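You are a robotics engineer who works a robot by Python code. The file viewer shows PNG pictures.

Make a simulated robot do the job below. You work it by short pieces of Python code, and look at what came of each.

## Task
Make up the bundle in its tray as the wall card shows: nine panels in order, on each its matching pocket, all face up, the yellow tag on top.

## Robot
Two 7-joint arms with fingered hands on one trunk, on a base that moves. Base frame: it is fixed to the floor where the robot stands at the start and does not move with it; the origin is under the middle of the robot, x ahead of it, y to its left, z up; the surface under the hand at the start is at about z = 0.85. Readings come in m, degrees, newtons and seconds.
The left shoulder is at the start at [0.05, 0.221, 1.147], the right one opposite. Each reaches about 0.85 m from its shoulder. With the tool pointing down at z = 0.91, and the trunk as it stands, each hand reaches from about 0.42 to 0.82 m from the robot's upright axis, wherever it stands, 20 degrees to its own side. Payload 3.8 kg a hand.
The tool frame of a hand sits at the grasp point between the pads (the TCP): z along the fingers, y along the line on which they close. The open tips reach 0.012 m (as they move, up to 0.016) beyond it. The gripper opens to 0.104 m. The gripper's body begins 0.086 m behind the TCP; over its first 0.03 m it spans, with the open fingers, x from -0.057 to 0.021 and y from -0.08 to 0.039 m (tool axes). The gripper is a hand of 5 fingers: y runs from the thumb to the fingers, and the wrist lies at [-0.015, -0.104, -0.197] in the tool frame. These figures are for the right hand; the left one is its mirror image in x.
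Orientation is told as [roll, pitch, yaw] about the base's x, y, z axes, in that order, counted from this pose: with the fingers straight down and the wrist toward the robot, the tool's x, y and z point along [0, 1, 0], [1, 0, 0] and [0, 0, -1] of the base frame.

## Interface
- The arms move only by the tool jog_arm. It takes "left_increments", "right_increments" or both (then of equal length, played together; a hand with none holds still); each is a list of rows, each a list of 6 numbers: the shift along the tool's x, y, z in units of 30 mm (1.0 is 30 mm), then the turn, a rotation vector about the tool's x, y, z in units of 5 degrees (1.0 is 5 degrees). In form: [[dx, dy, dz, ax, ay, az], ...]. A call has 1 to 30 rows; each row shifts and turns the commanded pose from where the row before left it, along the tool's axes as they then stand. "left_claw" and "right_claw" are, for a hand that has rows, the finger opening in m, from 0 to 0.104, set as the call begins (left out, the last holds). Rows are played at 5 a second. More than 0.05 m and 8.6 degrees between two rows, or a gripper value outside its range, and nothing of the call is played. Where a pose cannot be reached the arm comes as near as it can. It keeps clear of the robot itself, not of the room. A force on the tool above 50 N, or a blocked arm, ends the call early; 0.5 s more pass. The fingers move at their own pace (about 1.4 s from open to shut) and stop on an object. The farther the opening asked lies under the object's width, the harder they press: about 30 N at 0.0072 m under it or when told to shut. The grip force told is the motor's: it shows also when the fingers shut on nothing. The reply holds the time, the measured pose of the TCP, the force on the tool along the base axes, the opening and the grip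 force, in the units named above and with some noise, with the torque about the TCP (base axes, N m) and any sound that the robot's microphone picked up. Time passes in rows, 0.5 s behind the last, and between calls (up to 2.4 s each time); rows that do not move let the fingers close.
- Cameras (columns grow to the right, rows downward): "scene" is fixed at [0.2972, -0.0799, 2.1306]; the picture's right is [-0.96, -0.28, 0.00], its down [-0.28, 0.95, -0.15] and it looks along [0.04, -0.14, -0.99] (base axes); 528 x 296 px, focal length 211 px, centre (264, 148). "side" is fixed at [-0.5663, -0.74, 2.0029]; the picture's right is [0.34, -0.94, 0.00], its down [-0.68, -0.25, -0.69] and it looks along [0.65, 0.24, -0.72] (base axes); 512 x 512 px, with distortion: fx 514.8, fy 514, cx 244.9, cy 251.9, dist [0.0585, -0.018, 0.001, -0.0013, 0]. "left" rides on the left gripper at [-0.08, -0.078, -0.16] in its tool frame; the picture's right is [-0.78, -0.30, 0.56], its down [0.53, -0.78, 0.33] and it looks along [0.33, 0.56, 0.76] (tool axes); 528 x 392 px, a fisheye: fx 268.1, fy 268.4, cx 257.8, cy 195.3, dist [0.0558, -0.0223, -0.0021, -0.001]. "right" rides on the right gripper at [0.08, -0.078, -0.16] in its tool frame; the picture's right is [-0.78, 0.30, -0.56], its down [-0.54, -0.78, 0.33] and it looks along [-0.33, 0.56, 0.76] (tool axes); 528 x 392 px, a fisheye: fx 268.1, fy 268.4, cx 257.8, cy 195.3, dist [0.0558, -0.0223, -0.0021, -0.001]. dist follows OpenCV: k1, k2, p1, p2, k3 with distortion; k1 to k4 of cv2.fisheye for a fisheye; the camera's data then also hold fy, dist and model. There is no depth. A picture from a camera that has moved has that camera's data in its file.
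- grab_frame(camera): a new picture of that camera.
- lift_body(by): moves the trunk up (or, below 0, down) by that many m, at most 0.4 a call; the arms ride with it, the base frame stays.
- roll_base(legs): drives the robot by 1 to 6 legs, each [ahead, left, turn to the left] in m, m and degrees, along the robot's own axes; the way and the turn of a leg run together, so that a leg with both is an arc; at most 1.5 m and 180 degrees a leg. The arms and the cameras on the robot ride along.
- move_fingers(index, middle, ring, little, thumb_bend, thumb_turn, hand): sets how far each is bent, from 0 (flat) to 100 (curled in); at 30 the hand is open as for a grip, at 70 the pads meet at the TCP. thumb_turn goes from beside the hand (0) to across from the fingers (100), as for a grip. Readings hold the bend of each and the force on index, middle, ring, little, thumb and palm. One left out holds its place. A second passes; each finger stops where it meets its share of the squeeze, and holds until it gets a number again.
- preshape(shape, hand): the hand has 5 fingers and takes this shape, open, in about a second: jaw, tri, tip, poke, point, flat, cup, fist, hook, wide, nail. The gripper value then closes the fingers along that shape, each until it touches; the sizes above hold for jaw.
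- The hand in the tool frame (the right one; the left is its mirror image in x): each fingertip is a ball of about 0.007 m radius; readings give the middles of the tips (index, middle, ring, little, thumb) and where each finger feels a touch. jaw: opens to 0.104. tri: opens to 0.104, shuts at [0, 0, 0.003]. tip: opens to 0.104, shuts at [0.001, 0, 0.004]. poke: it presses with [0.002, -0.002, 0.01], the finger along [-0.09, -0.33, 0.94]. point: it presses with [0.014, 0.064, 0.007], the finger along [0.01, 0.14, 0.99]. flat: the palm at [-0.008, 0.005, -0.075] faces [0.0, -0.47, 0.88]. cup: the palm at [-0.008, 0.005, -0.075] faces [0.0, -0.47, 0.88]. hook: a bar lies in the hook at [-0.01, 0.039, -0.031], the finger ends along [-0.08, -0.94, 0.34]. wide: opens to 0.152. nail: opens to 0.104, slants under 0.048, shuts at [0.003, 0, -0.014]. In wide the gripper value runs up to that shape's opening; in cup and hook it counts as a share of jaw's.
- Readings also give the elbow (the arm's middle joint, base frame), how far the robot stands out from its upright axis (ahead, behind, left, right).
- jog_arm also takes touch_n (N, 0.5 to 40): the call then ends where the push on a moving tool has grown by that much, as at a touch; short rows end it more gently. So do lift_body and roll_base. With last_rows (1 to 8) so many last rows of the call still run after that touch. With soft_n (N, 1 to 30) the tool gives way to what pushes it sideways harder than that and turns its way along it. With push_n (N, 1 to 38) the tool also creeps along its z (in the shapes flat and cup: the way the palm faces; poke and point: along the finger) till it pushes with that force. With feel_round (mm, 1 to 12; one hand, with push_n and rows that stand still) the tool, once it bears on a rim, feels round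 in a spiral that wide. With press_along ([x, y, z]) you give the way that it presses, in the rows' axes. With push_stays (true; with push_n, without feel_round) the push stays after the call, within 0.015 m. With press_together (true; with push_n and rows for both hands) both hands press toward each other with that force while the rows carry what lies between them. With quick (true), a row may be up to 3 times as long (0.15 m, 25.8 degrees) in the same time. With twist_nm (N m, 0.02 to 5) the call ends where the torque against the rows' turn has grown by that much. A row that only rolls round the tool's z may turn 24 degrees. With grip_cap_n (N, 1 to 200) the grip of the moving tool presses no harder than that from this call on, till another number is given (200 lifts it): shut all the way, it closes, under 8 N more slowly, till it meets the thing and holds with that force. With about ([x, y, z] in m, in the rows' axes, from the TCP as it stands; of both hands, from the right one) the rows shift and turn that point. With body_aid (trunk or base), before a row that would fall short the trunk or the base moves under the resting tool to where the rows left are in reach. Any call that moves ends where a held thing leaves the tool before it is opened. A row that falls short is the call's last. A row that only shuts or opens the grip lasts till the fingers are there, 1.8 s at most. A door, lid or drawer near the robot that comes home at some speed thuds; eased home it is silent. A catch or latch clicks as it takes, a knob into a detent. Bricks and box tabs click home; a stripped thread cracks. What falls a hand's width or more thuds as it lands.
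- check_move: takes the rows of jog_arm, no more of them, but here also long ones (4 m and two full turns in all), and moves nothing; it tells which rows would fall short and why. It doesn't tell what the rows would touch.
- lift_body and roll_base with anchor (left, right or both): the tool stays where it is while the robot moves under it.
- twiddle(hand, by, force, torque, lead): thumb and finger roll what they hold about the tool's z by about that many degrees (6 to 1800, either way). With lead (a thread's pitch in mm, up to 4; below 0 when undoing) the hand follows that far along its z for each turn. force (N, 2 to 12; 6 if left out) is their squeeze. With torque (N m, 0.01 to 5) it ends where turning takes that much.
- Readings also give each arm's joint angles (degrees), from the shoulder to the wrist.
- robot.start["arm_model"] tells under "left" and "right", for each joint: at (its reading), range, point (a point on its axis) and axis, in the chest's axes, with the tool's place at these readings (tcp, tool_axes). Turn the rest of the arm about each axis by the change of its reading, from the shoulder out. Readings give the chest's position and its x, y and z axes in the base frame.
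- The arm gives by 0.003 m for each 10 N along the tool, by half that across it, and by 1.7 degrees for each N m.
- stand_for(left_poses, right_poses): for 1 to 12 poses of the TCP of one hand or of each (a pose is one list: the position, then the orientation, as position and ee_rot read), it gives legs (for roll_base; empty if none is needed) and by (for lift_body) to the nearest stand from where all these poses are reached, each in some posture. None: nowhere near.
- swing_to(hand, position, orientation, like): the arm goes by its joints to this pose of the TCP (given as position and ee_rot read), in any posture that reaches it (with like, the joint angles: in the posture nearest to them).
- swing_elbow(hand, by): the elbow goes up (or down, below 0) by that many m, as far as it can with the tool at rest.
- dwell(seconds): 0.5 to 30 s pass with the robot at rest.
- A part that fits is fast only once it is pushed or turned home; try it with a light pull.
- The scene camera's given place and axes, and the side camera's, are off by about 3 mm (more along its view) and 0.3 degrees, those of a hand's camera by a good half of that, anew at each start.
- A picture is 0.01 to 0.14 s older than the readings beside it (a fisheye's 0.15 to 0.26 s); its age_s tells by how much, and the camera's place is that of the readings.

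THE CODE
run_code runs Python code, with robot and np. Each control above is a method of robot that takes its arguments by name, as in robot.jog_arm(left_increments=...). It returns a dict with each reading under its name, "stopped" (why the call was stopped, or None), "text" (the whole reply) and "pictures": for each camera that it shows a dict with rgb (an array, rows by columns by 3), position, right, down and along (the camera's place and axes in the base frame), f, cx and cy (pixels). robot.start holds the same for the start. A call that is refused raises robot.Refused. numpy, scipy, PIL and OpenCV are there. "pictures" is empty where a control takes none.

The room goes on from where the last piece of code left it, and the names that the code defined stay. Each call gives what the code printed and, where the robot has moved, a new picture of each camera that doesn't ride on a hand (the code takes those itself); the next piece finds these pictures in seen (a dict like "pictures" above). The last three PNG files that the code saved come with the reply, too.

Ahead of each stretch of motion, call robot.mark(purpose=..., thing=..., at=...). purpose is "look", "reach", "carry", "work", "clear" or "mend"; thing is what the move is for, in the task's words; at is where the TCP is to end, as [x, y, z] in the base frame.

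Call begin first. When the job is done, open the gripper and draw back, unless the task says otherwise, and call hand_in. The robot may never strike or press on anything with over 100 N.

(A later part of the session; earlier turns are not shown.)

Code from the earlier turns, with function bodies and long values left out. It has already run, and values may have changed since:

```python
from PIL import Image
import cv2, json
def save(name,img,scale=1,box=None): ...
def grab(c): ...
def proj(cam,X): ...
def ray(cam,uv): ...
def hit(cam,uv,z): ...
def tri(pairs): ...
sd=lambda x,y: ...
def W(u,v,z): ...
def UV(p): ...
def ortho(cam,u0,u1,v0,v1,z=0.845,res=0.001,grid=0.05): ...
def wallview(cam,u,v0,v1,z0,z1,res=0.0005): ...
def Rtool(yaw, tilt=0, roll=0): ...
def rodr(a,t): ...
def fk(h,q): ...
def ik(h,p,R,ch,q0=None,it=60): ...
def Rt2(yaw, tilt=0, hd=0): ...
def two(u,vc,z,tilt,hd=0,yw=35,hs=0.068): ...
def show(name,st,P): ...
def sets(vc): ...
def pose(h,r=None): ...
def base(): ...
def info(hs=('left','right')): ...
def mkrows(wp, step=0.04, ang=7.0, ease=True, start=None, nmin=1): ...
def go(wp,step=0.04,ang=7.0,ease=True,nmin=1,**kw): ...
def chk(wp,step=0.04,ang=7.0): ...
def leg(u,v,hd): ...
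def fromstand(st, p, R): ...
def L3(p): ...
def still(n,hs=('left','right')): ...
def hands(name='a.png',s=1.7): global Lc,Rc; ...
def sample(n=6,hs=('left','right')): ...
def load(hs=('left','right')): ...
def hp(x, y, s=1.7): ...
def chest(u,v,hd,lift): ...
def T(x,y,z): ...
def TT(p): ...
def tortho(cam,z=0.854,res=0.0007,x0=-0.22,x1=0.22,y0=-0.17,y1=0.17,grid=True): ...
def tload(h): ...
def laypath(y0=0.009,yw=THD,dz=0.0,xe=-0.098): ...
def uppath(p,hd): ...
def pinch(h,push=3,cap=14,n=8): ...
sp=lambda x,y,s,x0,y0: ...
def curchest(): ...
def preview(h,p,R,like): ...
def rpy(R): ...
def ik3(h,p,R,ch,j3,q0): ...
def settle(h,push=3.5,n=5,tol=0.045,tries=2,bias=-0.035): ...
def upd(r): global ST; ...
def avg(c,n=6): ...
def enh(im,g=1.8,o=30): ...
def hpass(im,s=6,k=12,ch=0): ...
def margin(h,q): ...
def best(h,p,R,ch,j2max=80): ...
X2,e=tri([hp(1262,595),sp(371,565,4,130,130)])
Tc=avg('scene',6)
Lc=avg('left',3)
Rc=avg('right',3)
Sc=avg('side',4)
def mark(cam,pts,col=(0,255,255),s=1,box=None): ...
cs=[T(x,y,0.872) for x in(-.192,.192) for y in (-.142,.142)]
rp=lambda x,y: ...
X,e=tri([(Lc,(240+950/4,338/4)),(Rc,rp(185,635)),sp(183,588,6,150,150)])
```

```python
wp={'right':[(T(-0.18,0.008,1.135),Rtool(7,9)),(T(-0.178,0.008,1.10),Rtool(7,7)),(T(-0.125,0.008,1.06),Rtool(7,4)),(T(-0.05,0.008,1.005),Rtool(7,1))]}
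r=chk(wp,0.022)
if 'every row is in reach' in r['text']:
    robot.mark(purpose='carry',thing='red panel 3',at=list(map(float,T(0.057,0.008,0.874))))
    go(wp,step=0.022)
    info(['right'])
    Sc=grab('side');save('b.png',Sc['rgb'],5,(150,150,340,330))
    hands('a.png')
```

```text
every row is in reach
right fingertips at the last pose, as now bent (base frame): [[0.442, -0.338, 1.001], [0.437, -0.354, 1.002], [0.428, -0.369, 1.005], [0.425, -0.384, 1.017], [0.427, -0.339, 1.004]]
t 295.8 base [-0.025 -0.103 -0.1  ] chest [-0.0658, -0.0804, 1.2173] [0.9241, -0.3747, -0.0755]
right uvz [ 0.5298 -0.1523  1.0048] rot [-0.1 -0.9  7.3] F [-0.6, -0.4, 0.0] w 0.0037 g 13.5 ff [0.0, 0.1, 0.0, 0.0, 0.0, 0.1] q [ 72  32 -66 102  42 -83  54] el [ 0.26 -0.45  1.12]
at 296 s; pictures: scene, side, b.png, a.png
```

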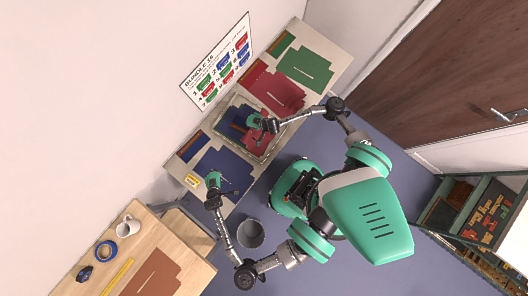

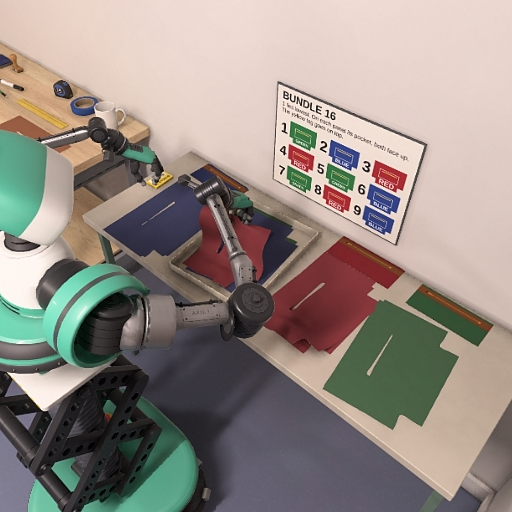

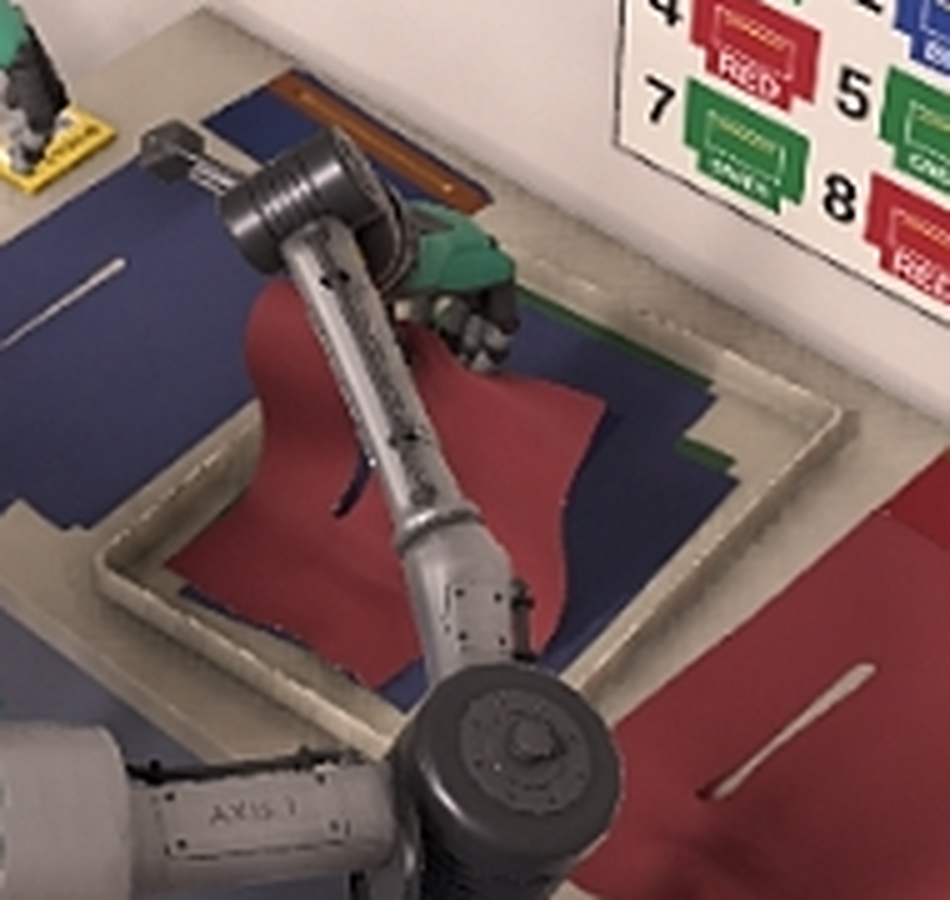

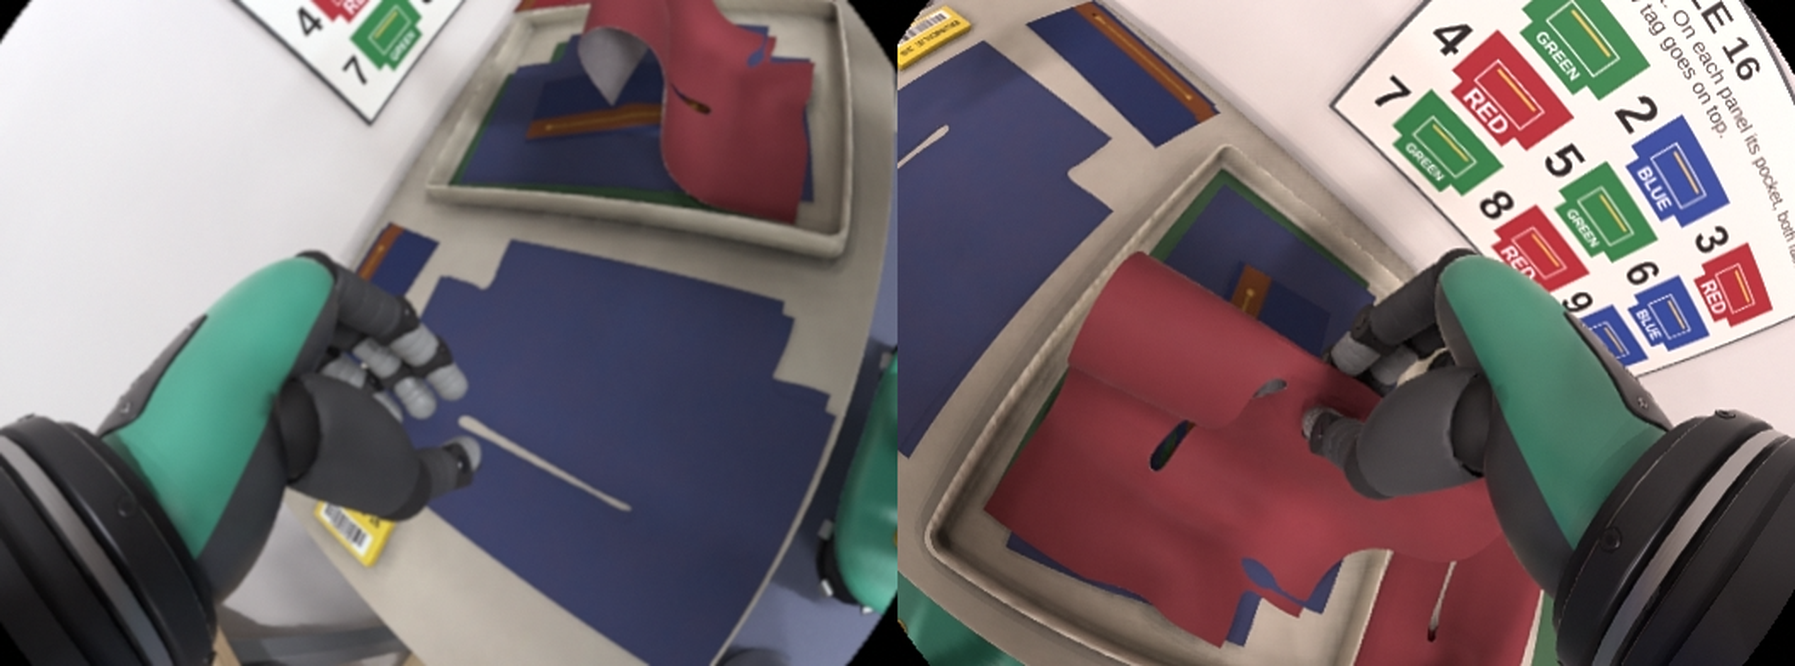

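```python
Rc=avg('right',5);Lc=avg('left',5)
save('a.png',enh(Rc['rgb'],1.5,10),7,(130,270,330,392))
save('b.png',enh(Lc['rgb'],1.7,10),7,(370,0,528,140))
save('c.png',tortho(Rc,0.858),2)
```

```text
at 296 s; pictures: a.png, b.png, c.png
```

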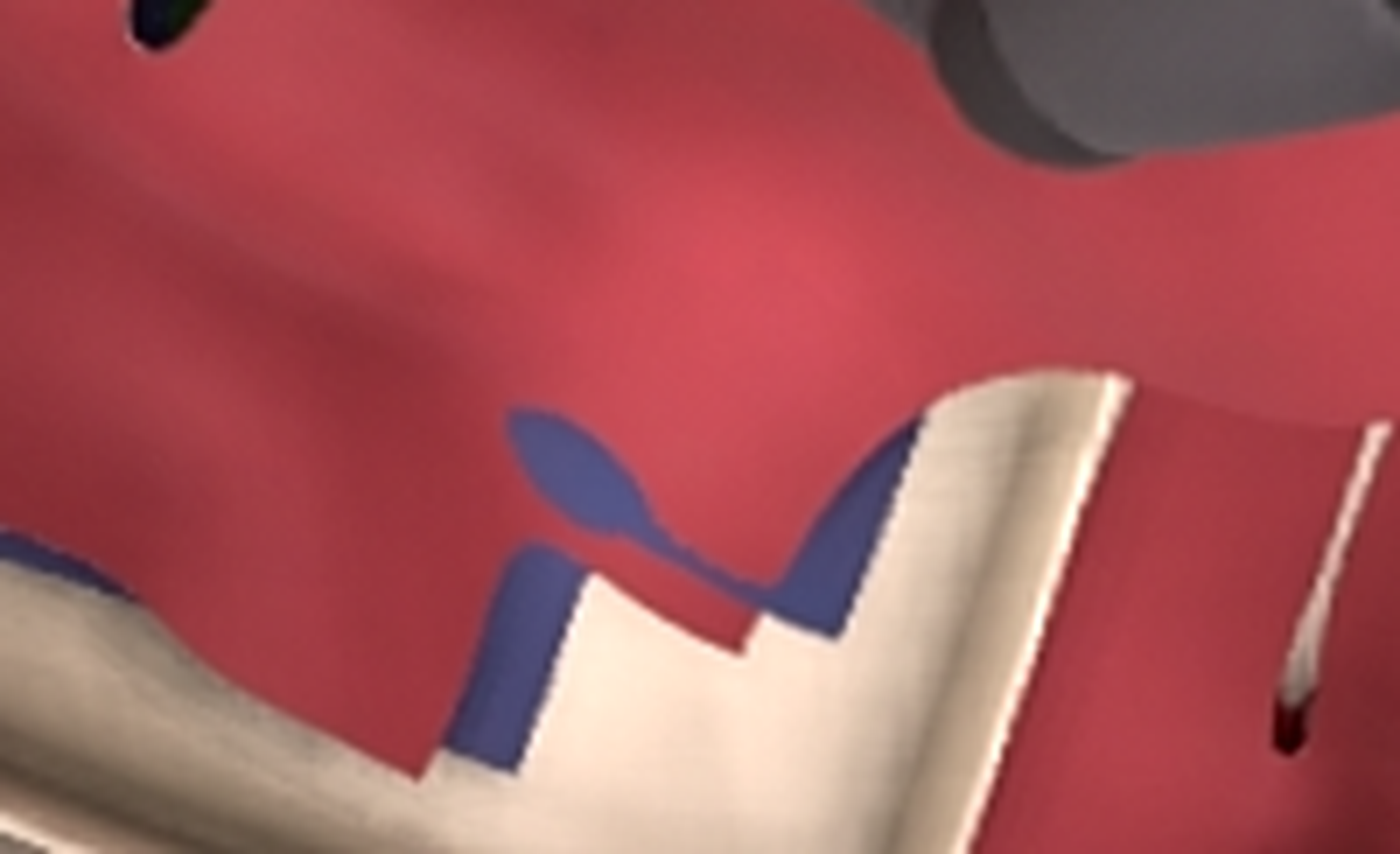

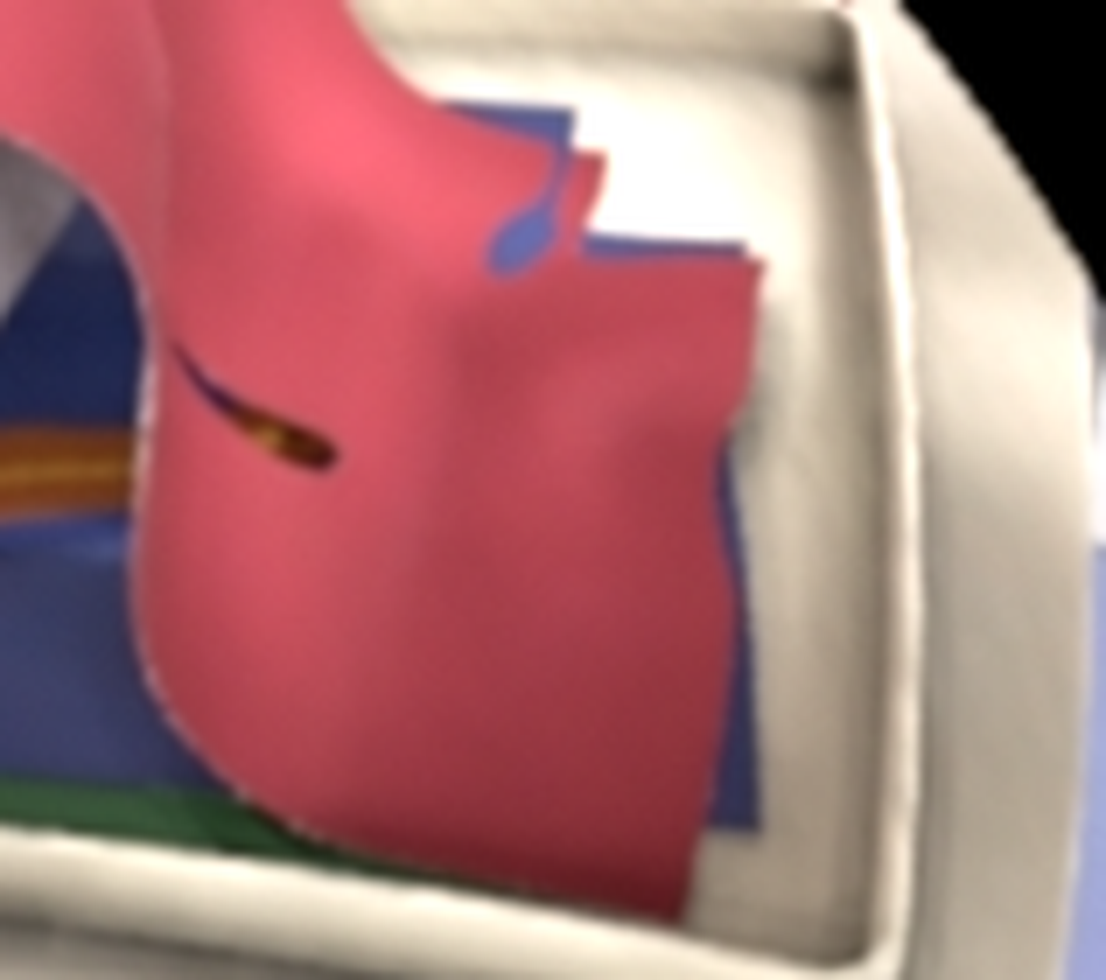

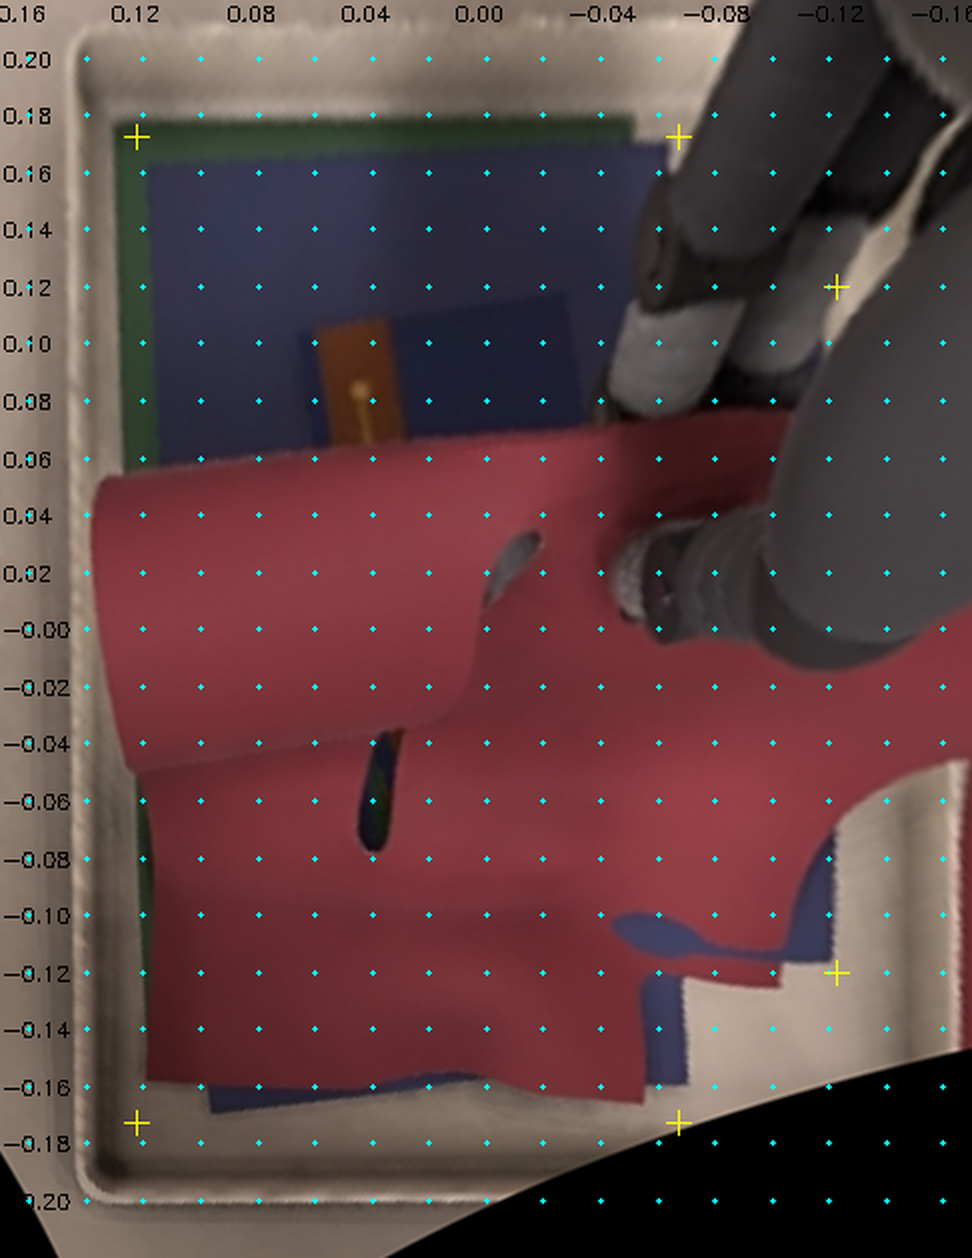

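```python
c,uv=hp(612,103)
for z in (0.9,0.92,0.94,0.96): print(np.round(TT(hit(c,uv,z)),3))
print(np.round(TT(pose('right')[0]),3))
save('a.png',enh(Lc['rgb'],1.7,10),5,(280,0,528,160))
Tc=avg('scene',6)
save('c.png',Tc['rgb'],8,(205,85,315,175))
```

```text
[-0.005  0.053  0.9  ]
[-0.018  0.074  0.92 ]
[-0.031  0.096  0.94 ]
[-0.045  0.117  0.96 ]
[-0.05   0.008  1.005]
at 296 s; pictures: a.png, c.png
```

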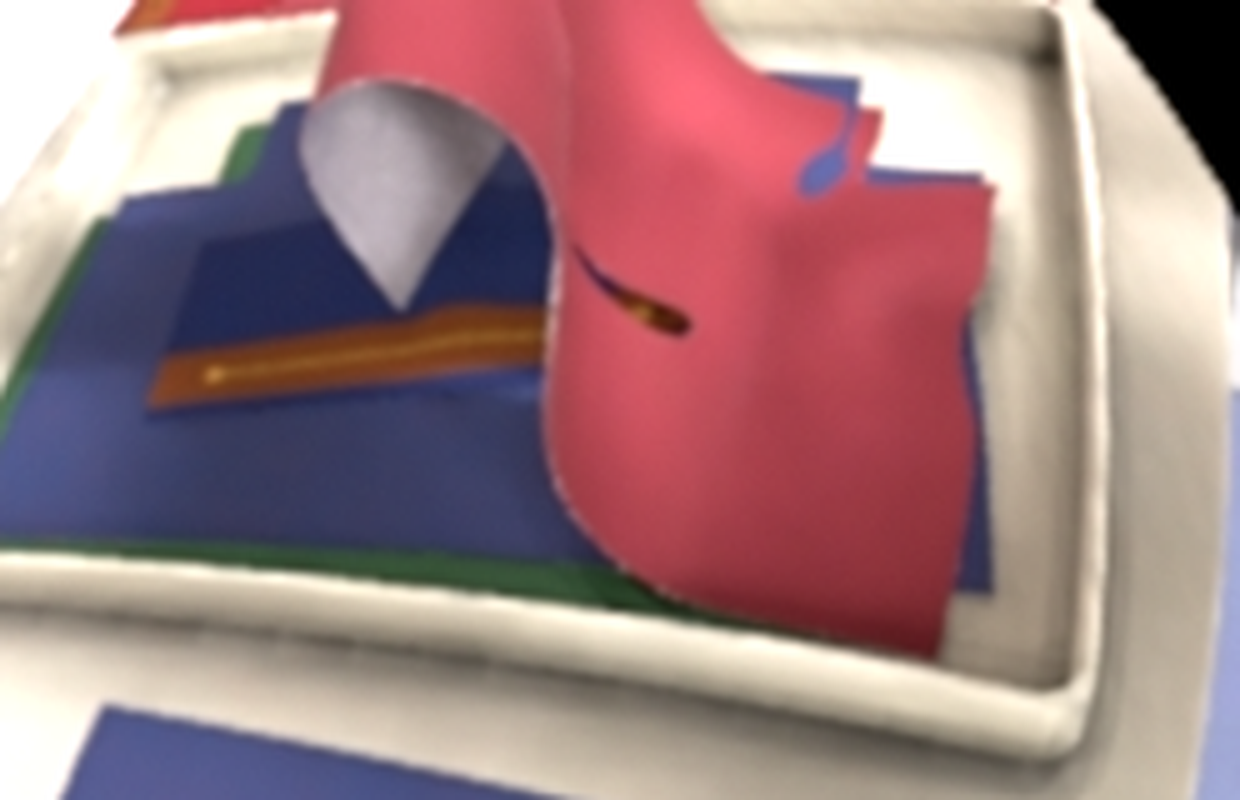

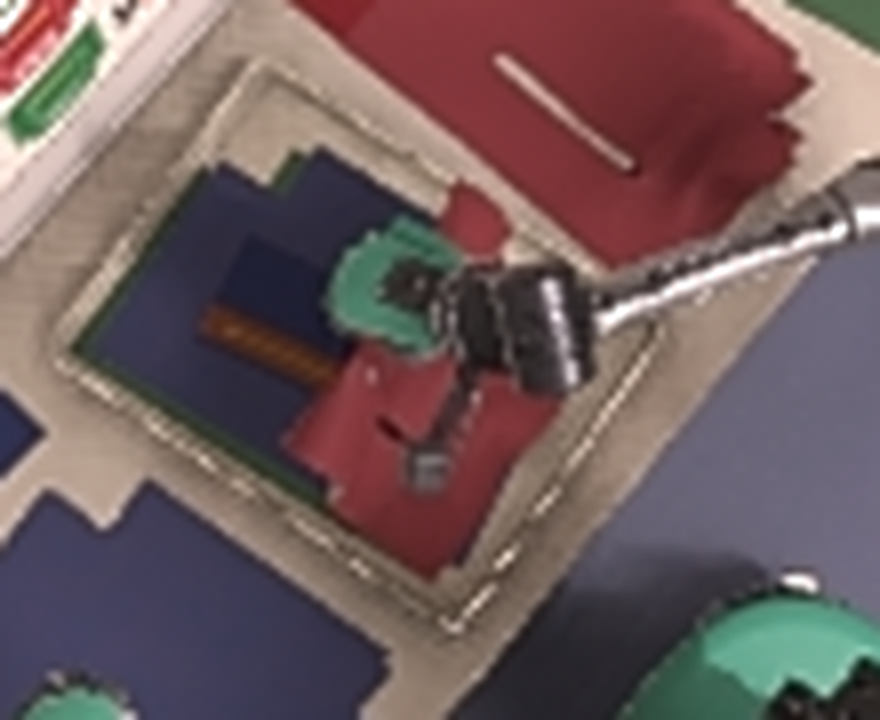

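```python
wp={'right':[(T(0.015,0.008,0.975),Rtool(7,12)),(T(0.055,0.008,0.935),Rtool(7,22))]}
r=chk(wp,0.022)
if 'every row is in reach' in r['text']:
    go(wp,step=0.022)
    info(['right'])
    Sc=grab('side');save('b.png',Sc['rgb'],5,(150,150,340,330))
    hands('a.png')
    save('c.png',enh(Lc['rgb'],1.7,10),5,(240,0,528,160))
```

```text
every row is in reach
right fingertips at the last pose, as now bent (base frame): [[0.542, -0.371, 0.935], [0.537, -0.387, 0.936], [0.527, -0.402, 0.937], [0.52, -0.416, 0.948], [0.527, -0.372, 0.933]]
t 298.4 base [-0.025 -0.103 -0.1  ] chest [-0.0663, -0.0808, 1.2166] [0.924, -0.3746, -0.077]
right uvz [ 0.6336 -0.1469  0.9354] rot [  0.4 -22.    6.6] F [-0.5, -0.6, -0.5] w 0.0037 g 14.1 ff [0.1, 0.0, 0.0, 0.0, 0.0, 0.0] q [ 64  28 -71  86  14 -55  63] el [ 0.25 -0.43  1.09]
at 298 s; pictures: scene, side, b.png, a.png, c.png
```

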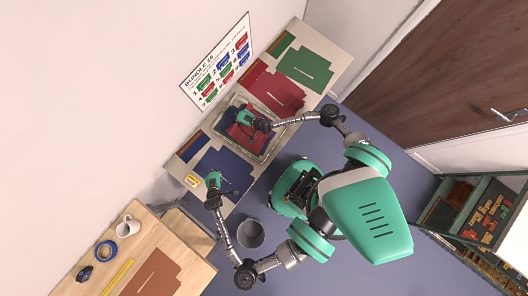

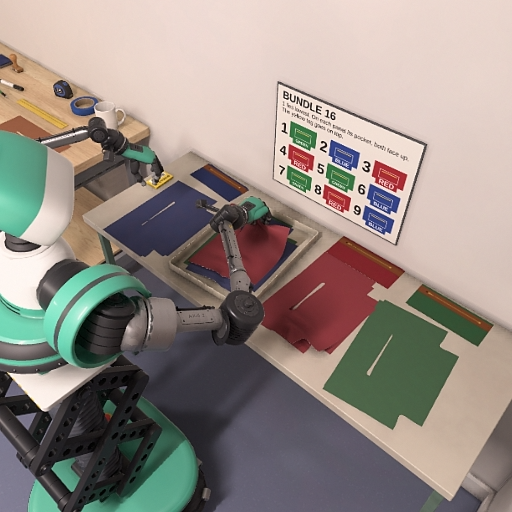

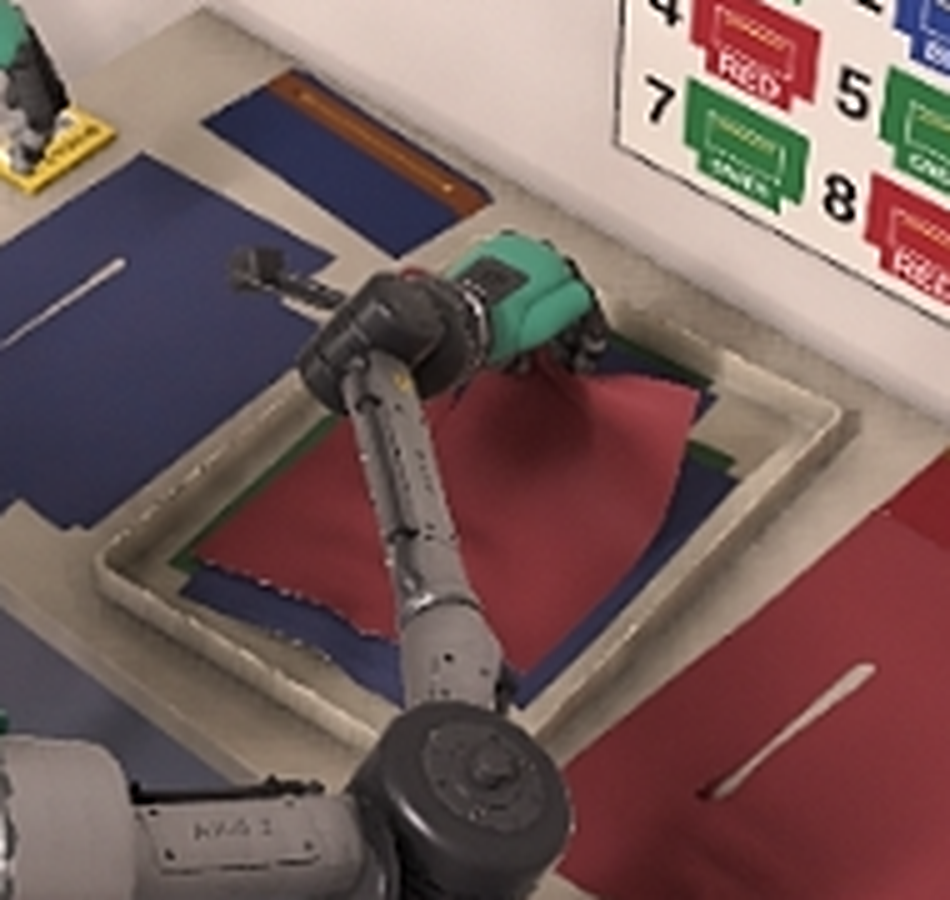

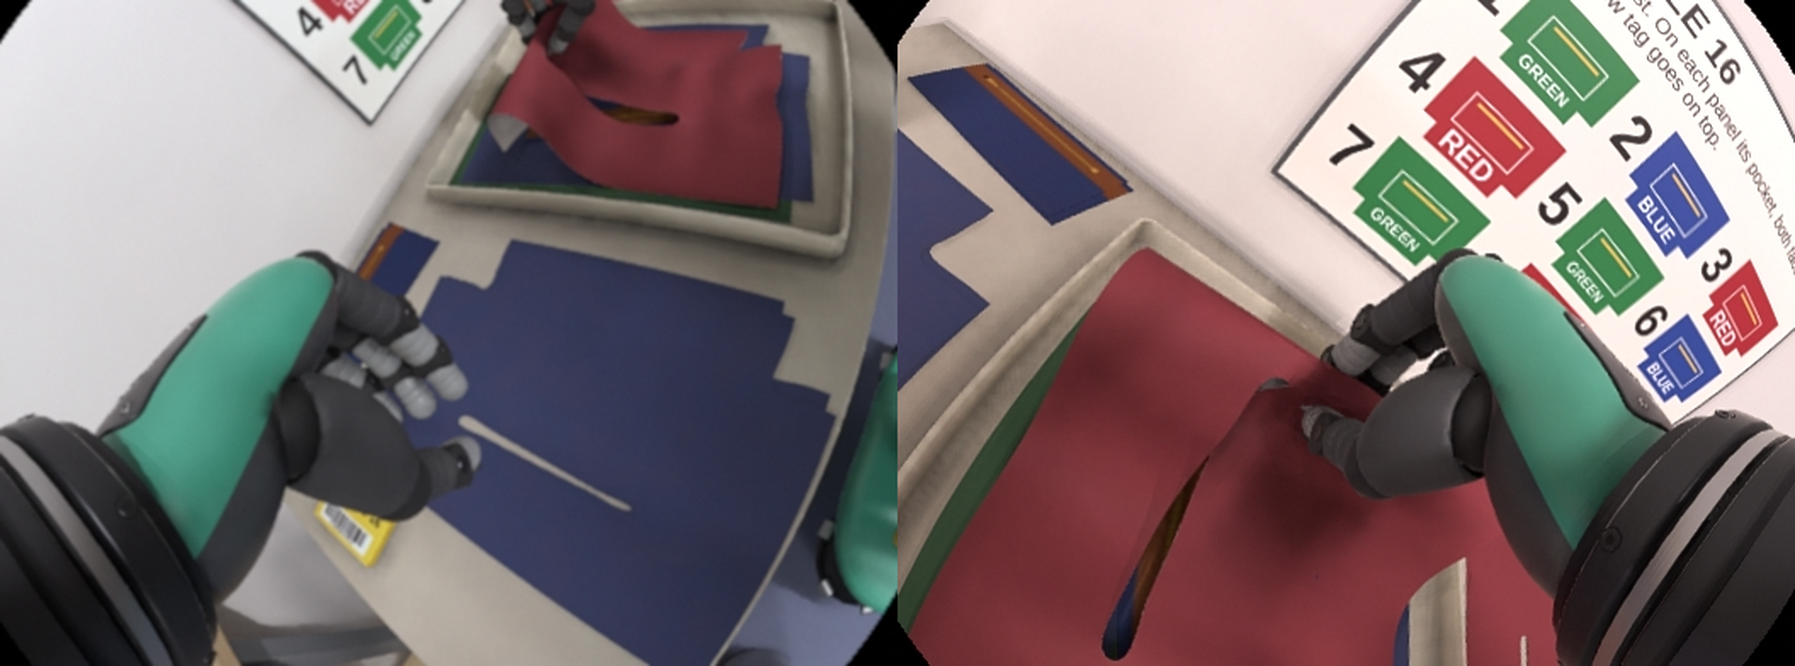

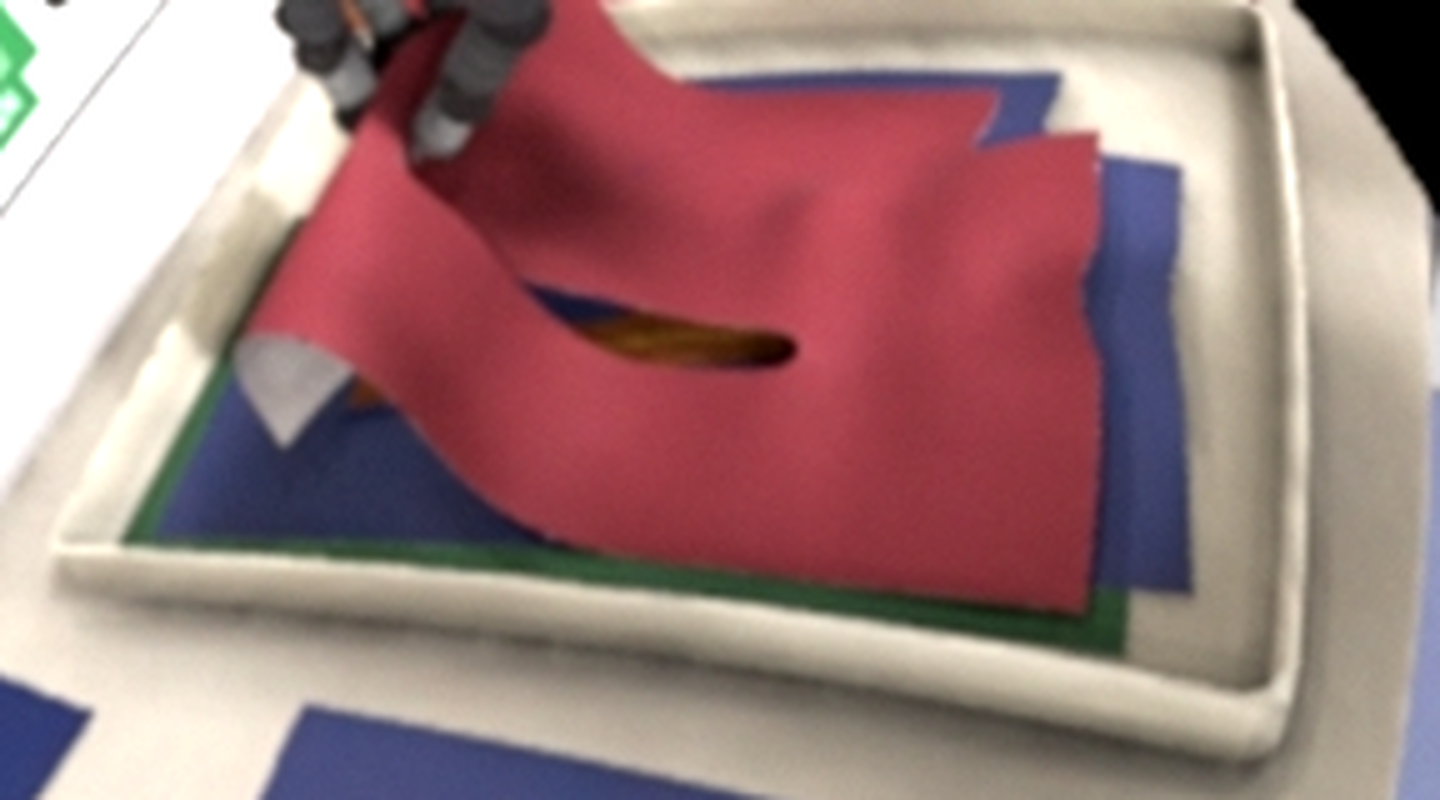

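```python
wp={'right':[(T(0.056,0.008,0.912),Rtool(7,20)),(T(0.032,0.008,0.897),Rtool(7,12)),(T(0.026,0.008,0.879),Rtool(7,2))]}
r=chk(wp,0.012)
if 'every row is in reach' in r['text']:
    go(wp,step=0.012,ang=4)
    info(['right'])
    Sc=grab('side');save('b.png',Sc['rgb'],5,(150,150,340,330))
    hands('a.png')
    save('c.png',enh(Lc['rgb'],1.7,10),5,(240,0,528,160))
```

```text
every row is in reach
right fingertips at the last pose, as now bent (base frame): [[0.515, -0.361, 0.875], [0.511, -0.377, 0.876], [0.501, -0.392, 0.879], [0.498, -0.407, 0.891], [0.5, -0.362, 0.878]]
t 300.5 base [-0.025 -0.103 -0.1  ] chest [-0.0671, -0.0811, 1.2162] [0.924, -0.3747, -0.0762]
right uvz [ 0.6045 -0.1463  0.8793] rot [-0.1 -2.   7.1] F [-1.3, -0.7, 1.4] w 0.0036 g 14.0 ff [0.0, 0.0, 0.0, 0.0, 0.0, 0.0] q [ 66  22 -72  75  34 -62  50] el [ 0.26 -0.41  1.09]
at 301 s; pictures: scene, side, b.png, a.png, c.png
```

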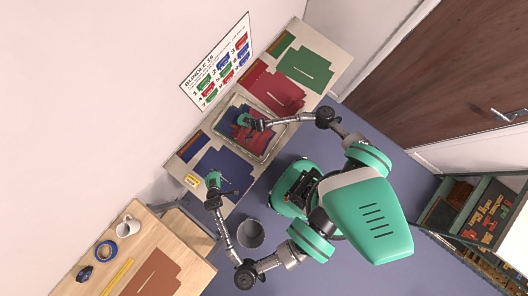

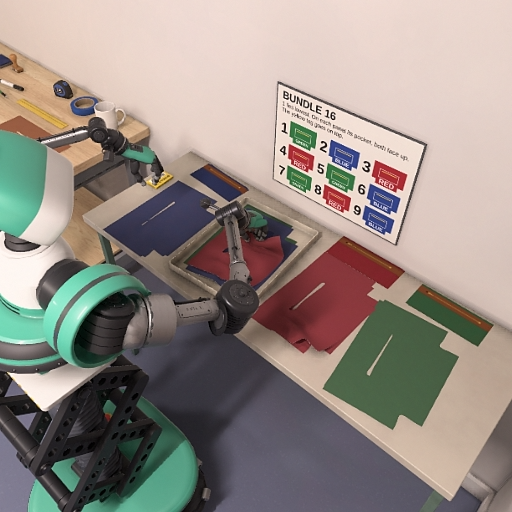

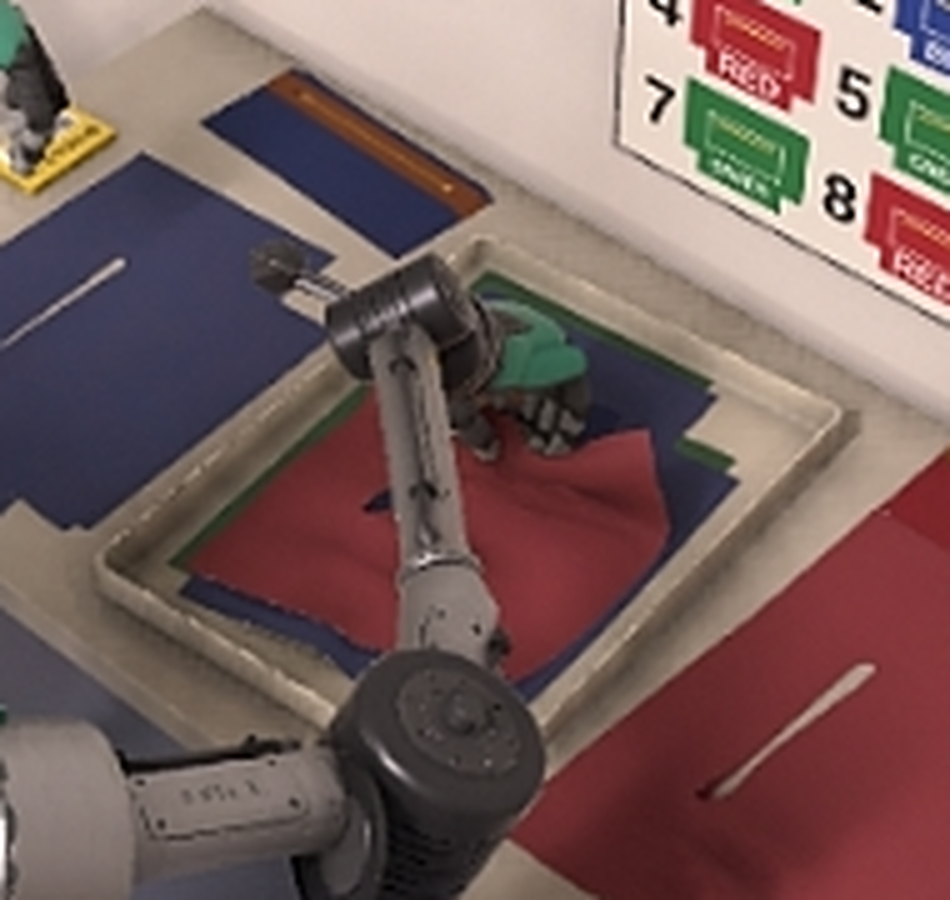

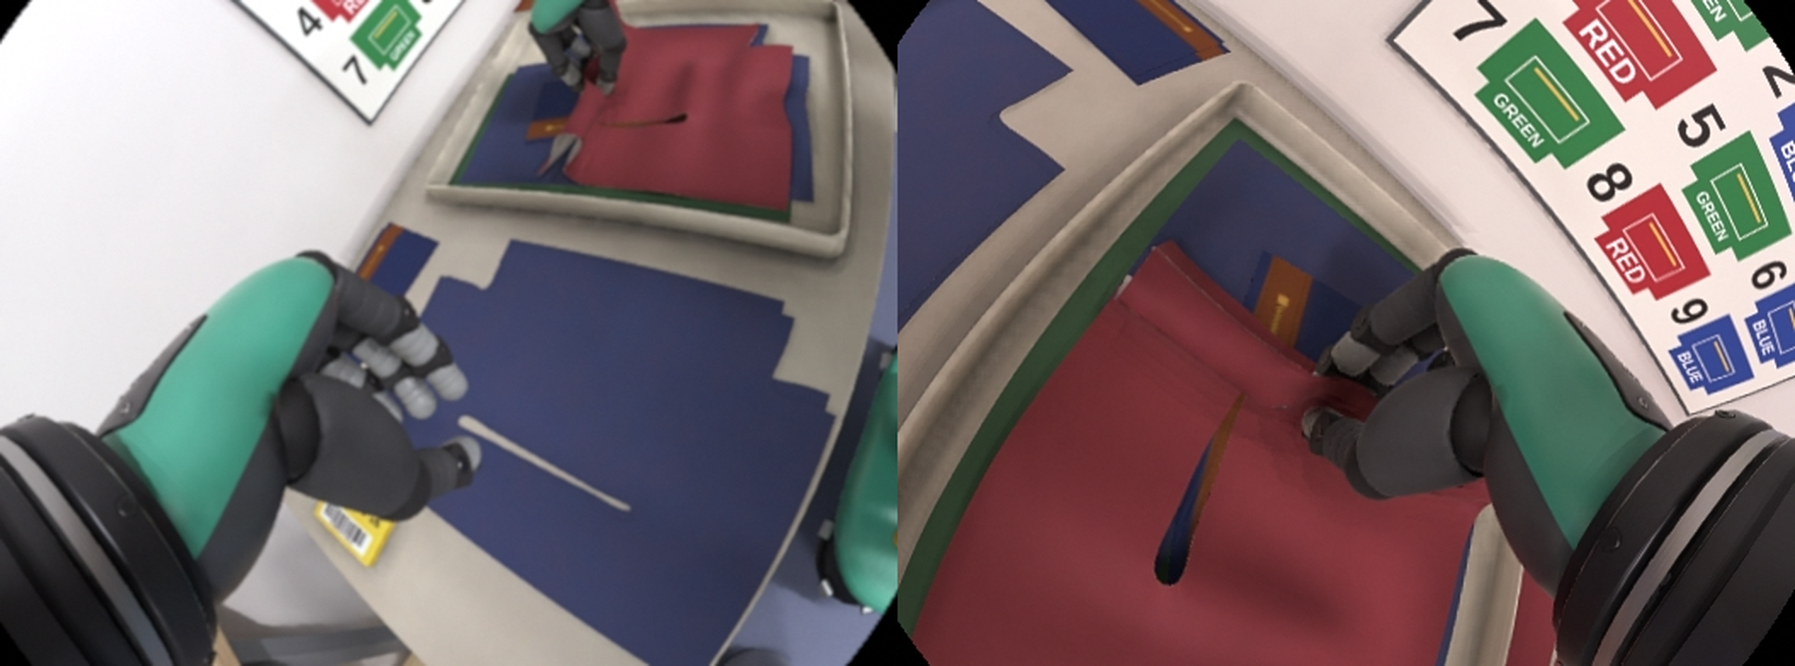

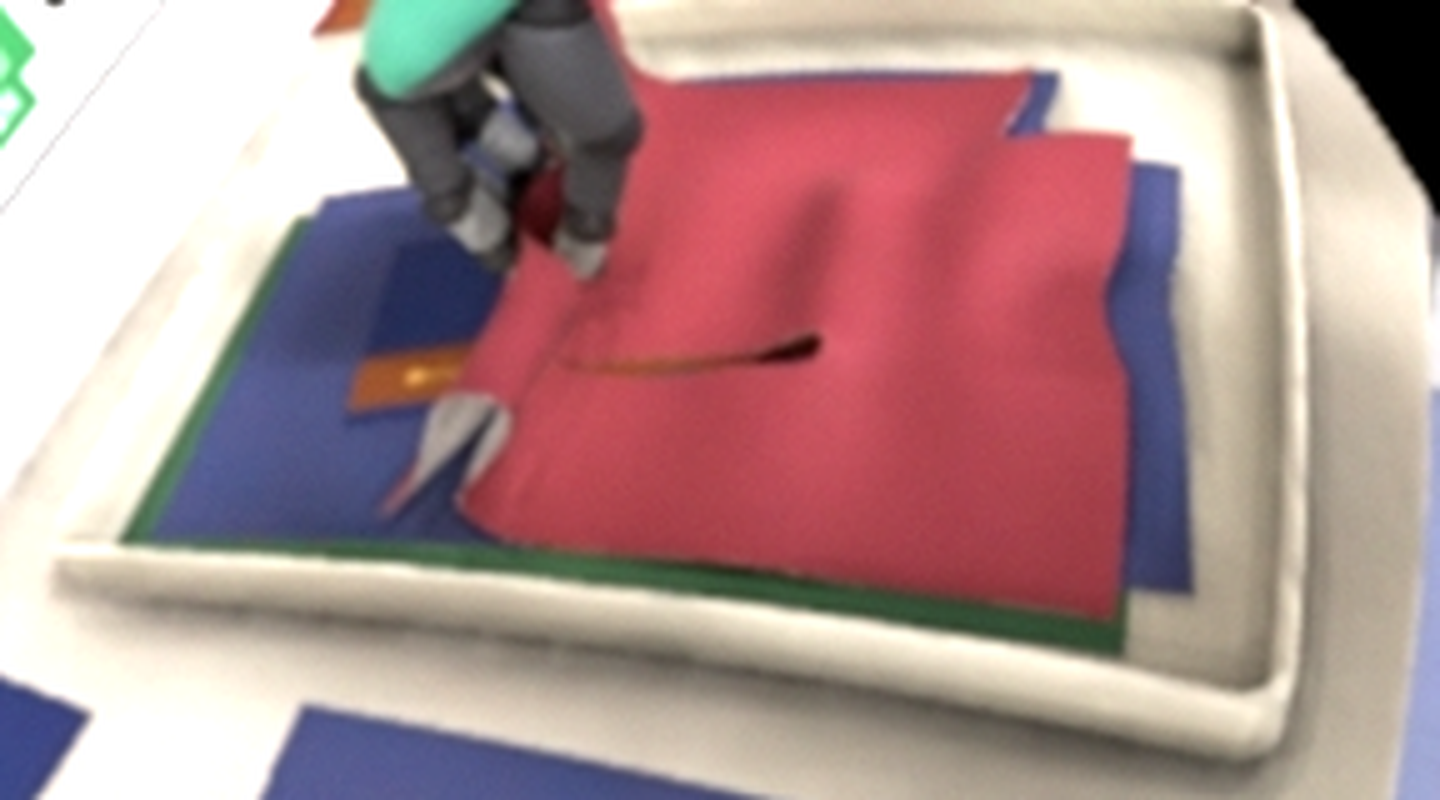

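```python
Rc=avg('right',5);Lc=avg('left',5);Sc=avg('side',6);Tc=avg('scene',6)
save('a.png',enh(Rc['rgb'],1.8,5),7,(110,120,310,290))
save('b.png',np.hstack([np.array(Image.fromarray(enh(Lc['rgb'],1.9,10)).crop((290,0,400,120)).resize((880,960),Image.LANCZOS)),np.array(Image.fromarray(enh(Sc['rgb'],1.7,10)).crop((225,200,305,280)).resize((960,960),Image.LANCZOS))]))
save('c.png',enh(Tc['rgb'],1.6,10),12,(215,95,285,160))
```

```text
at 301 s; pictures: a.png, b.png, c.png
```

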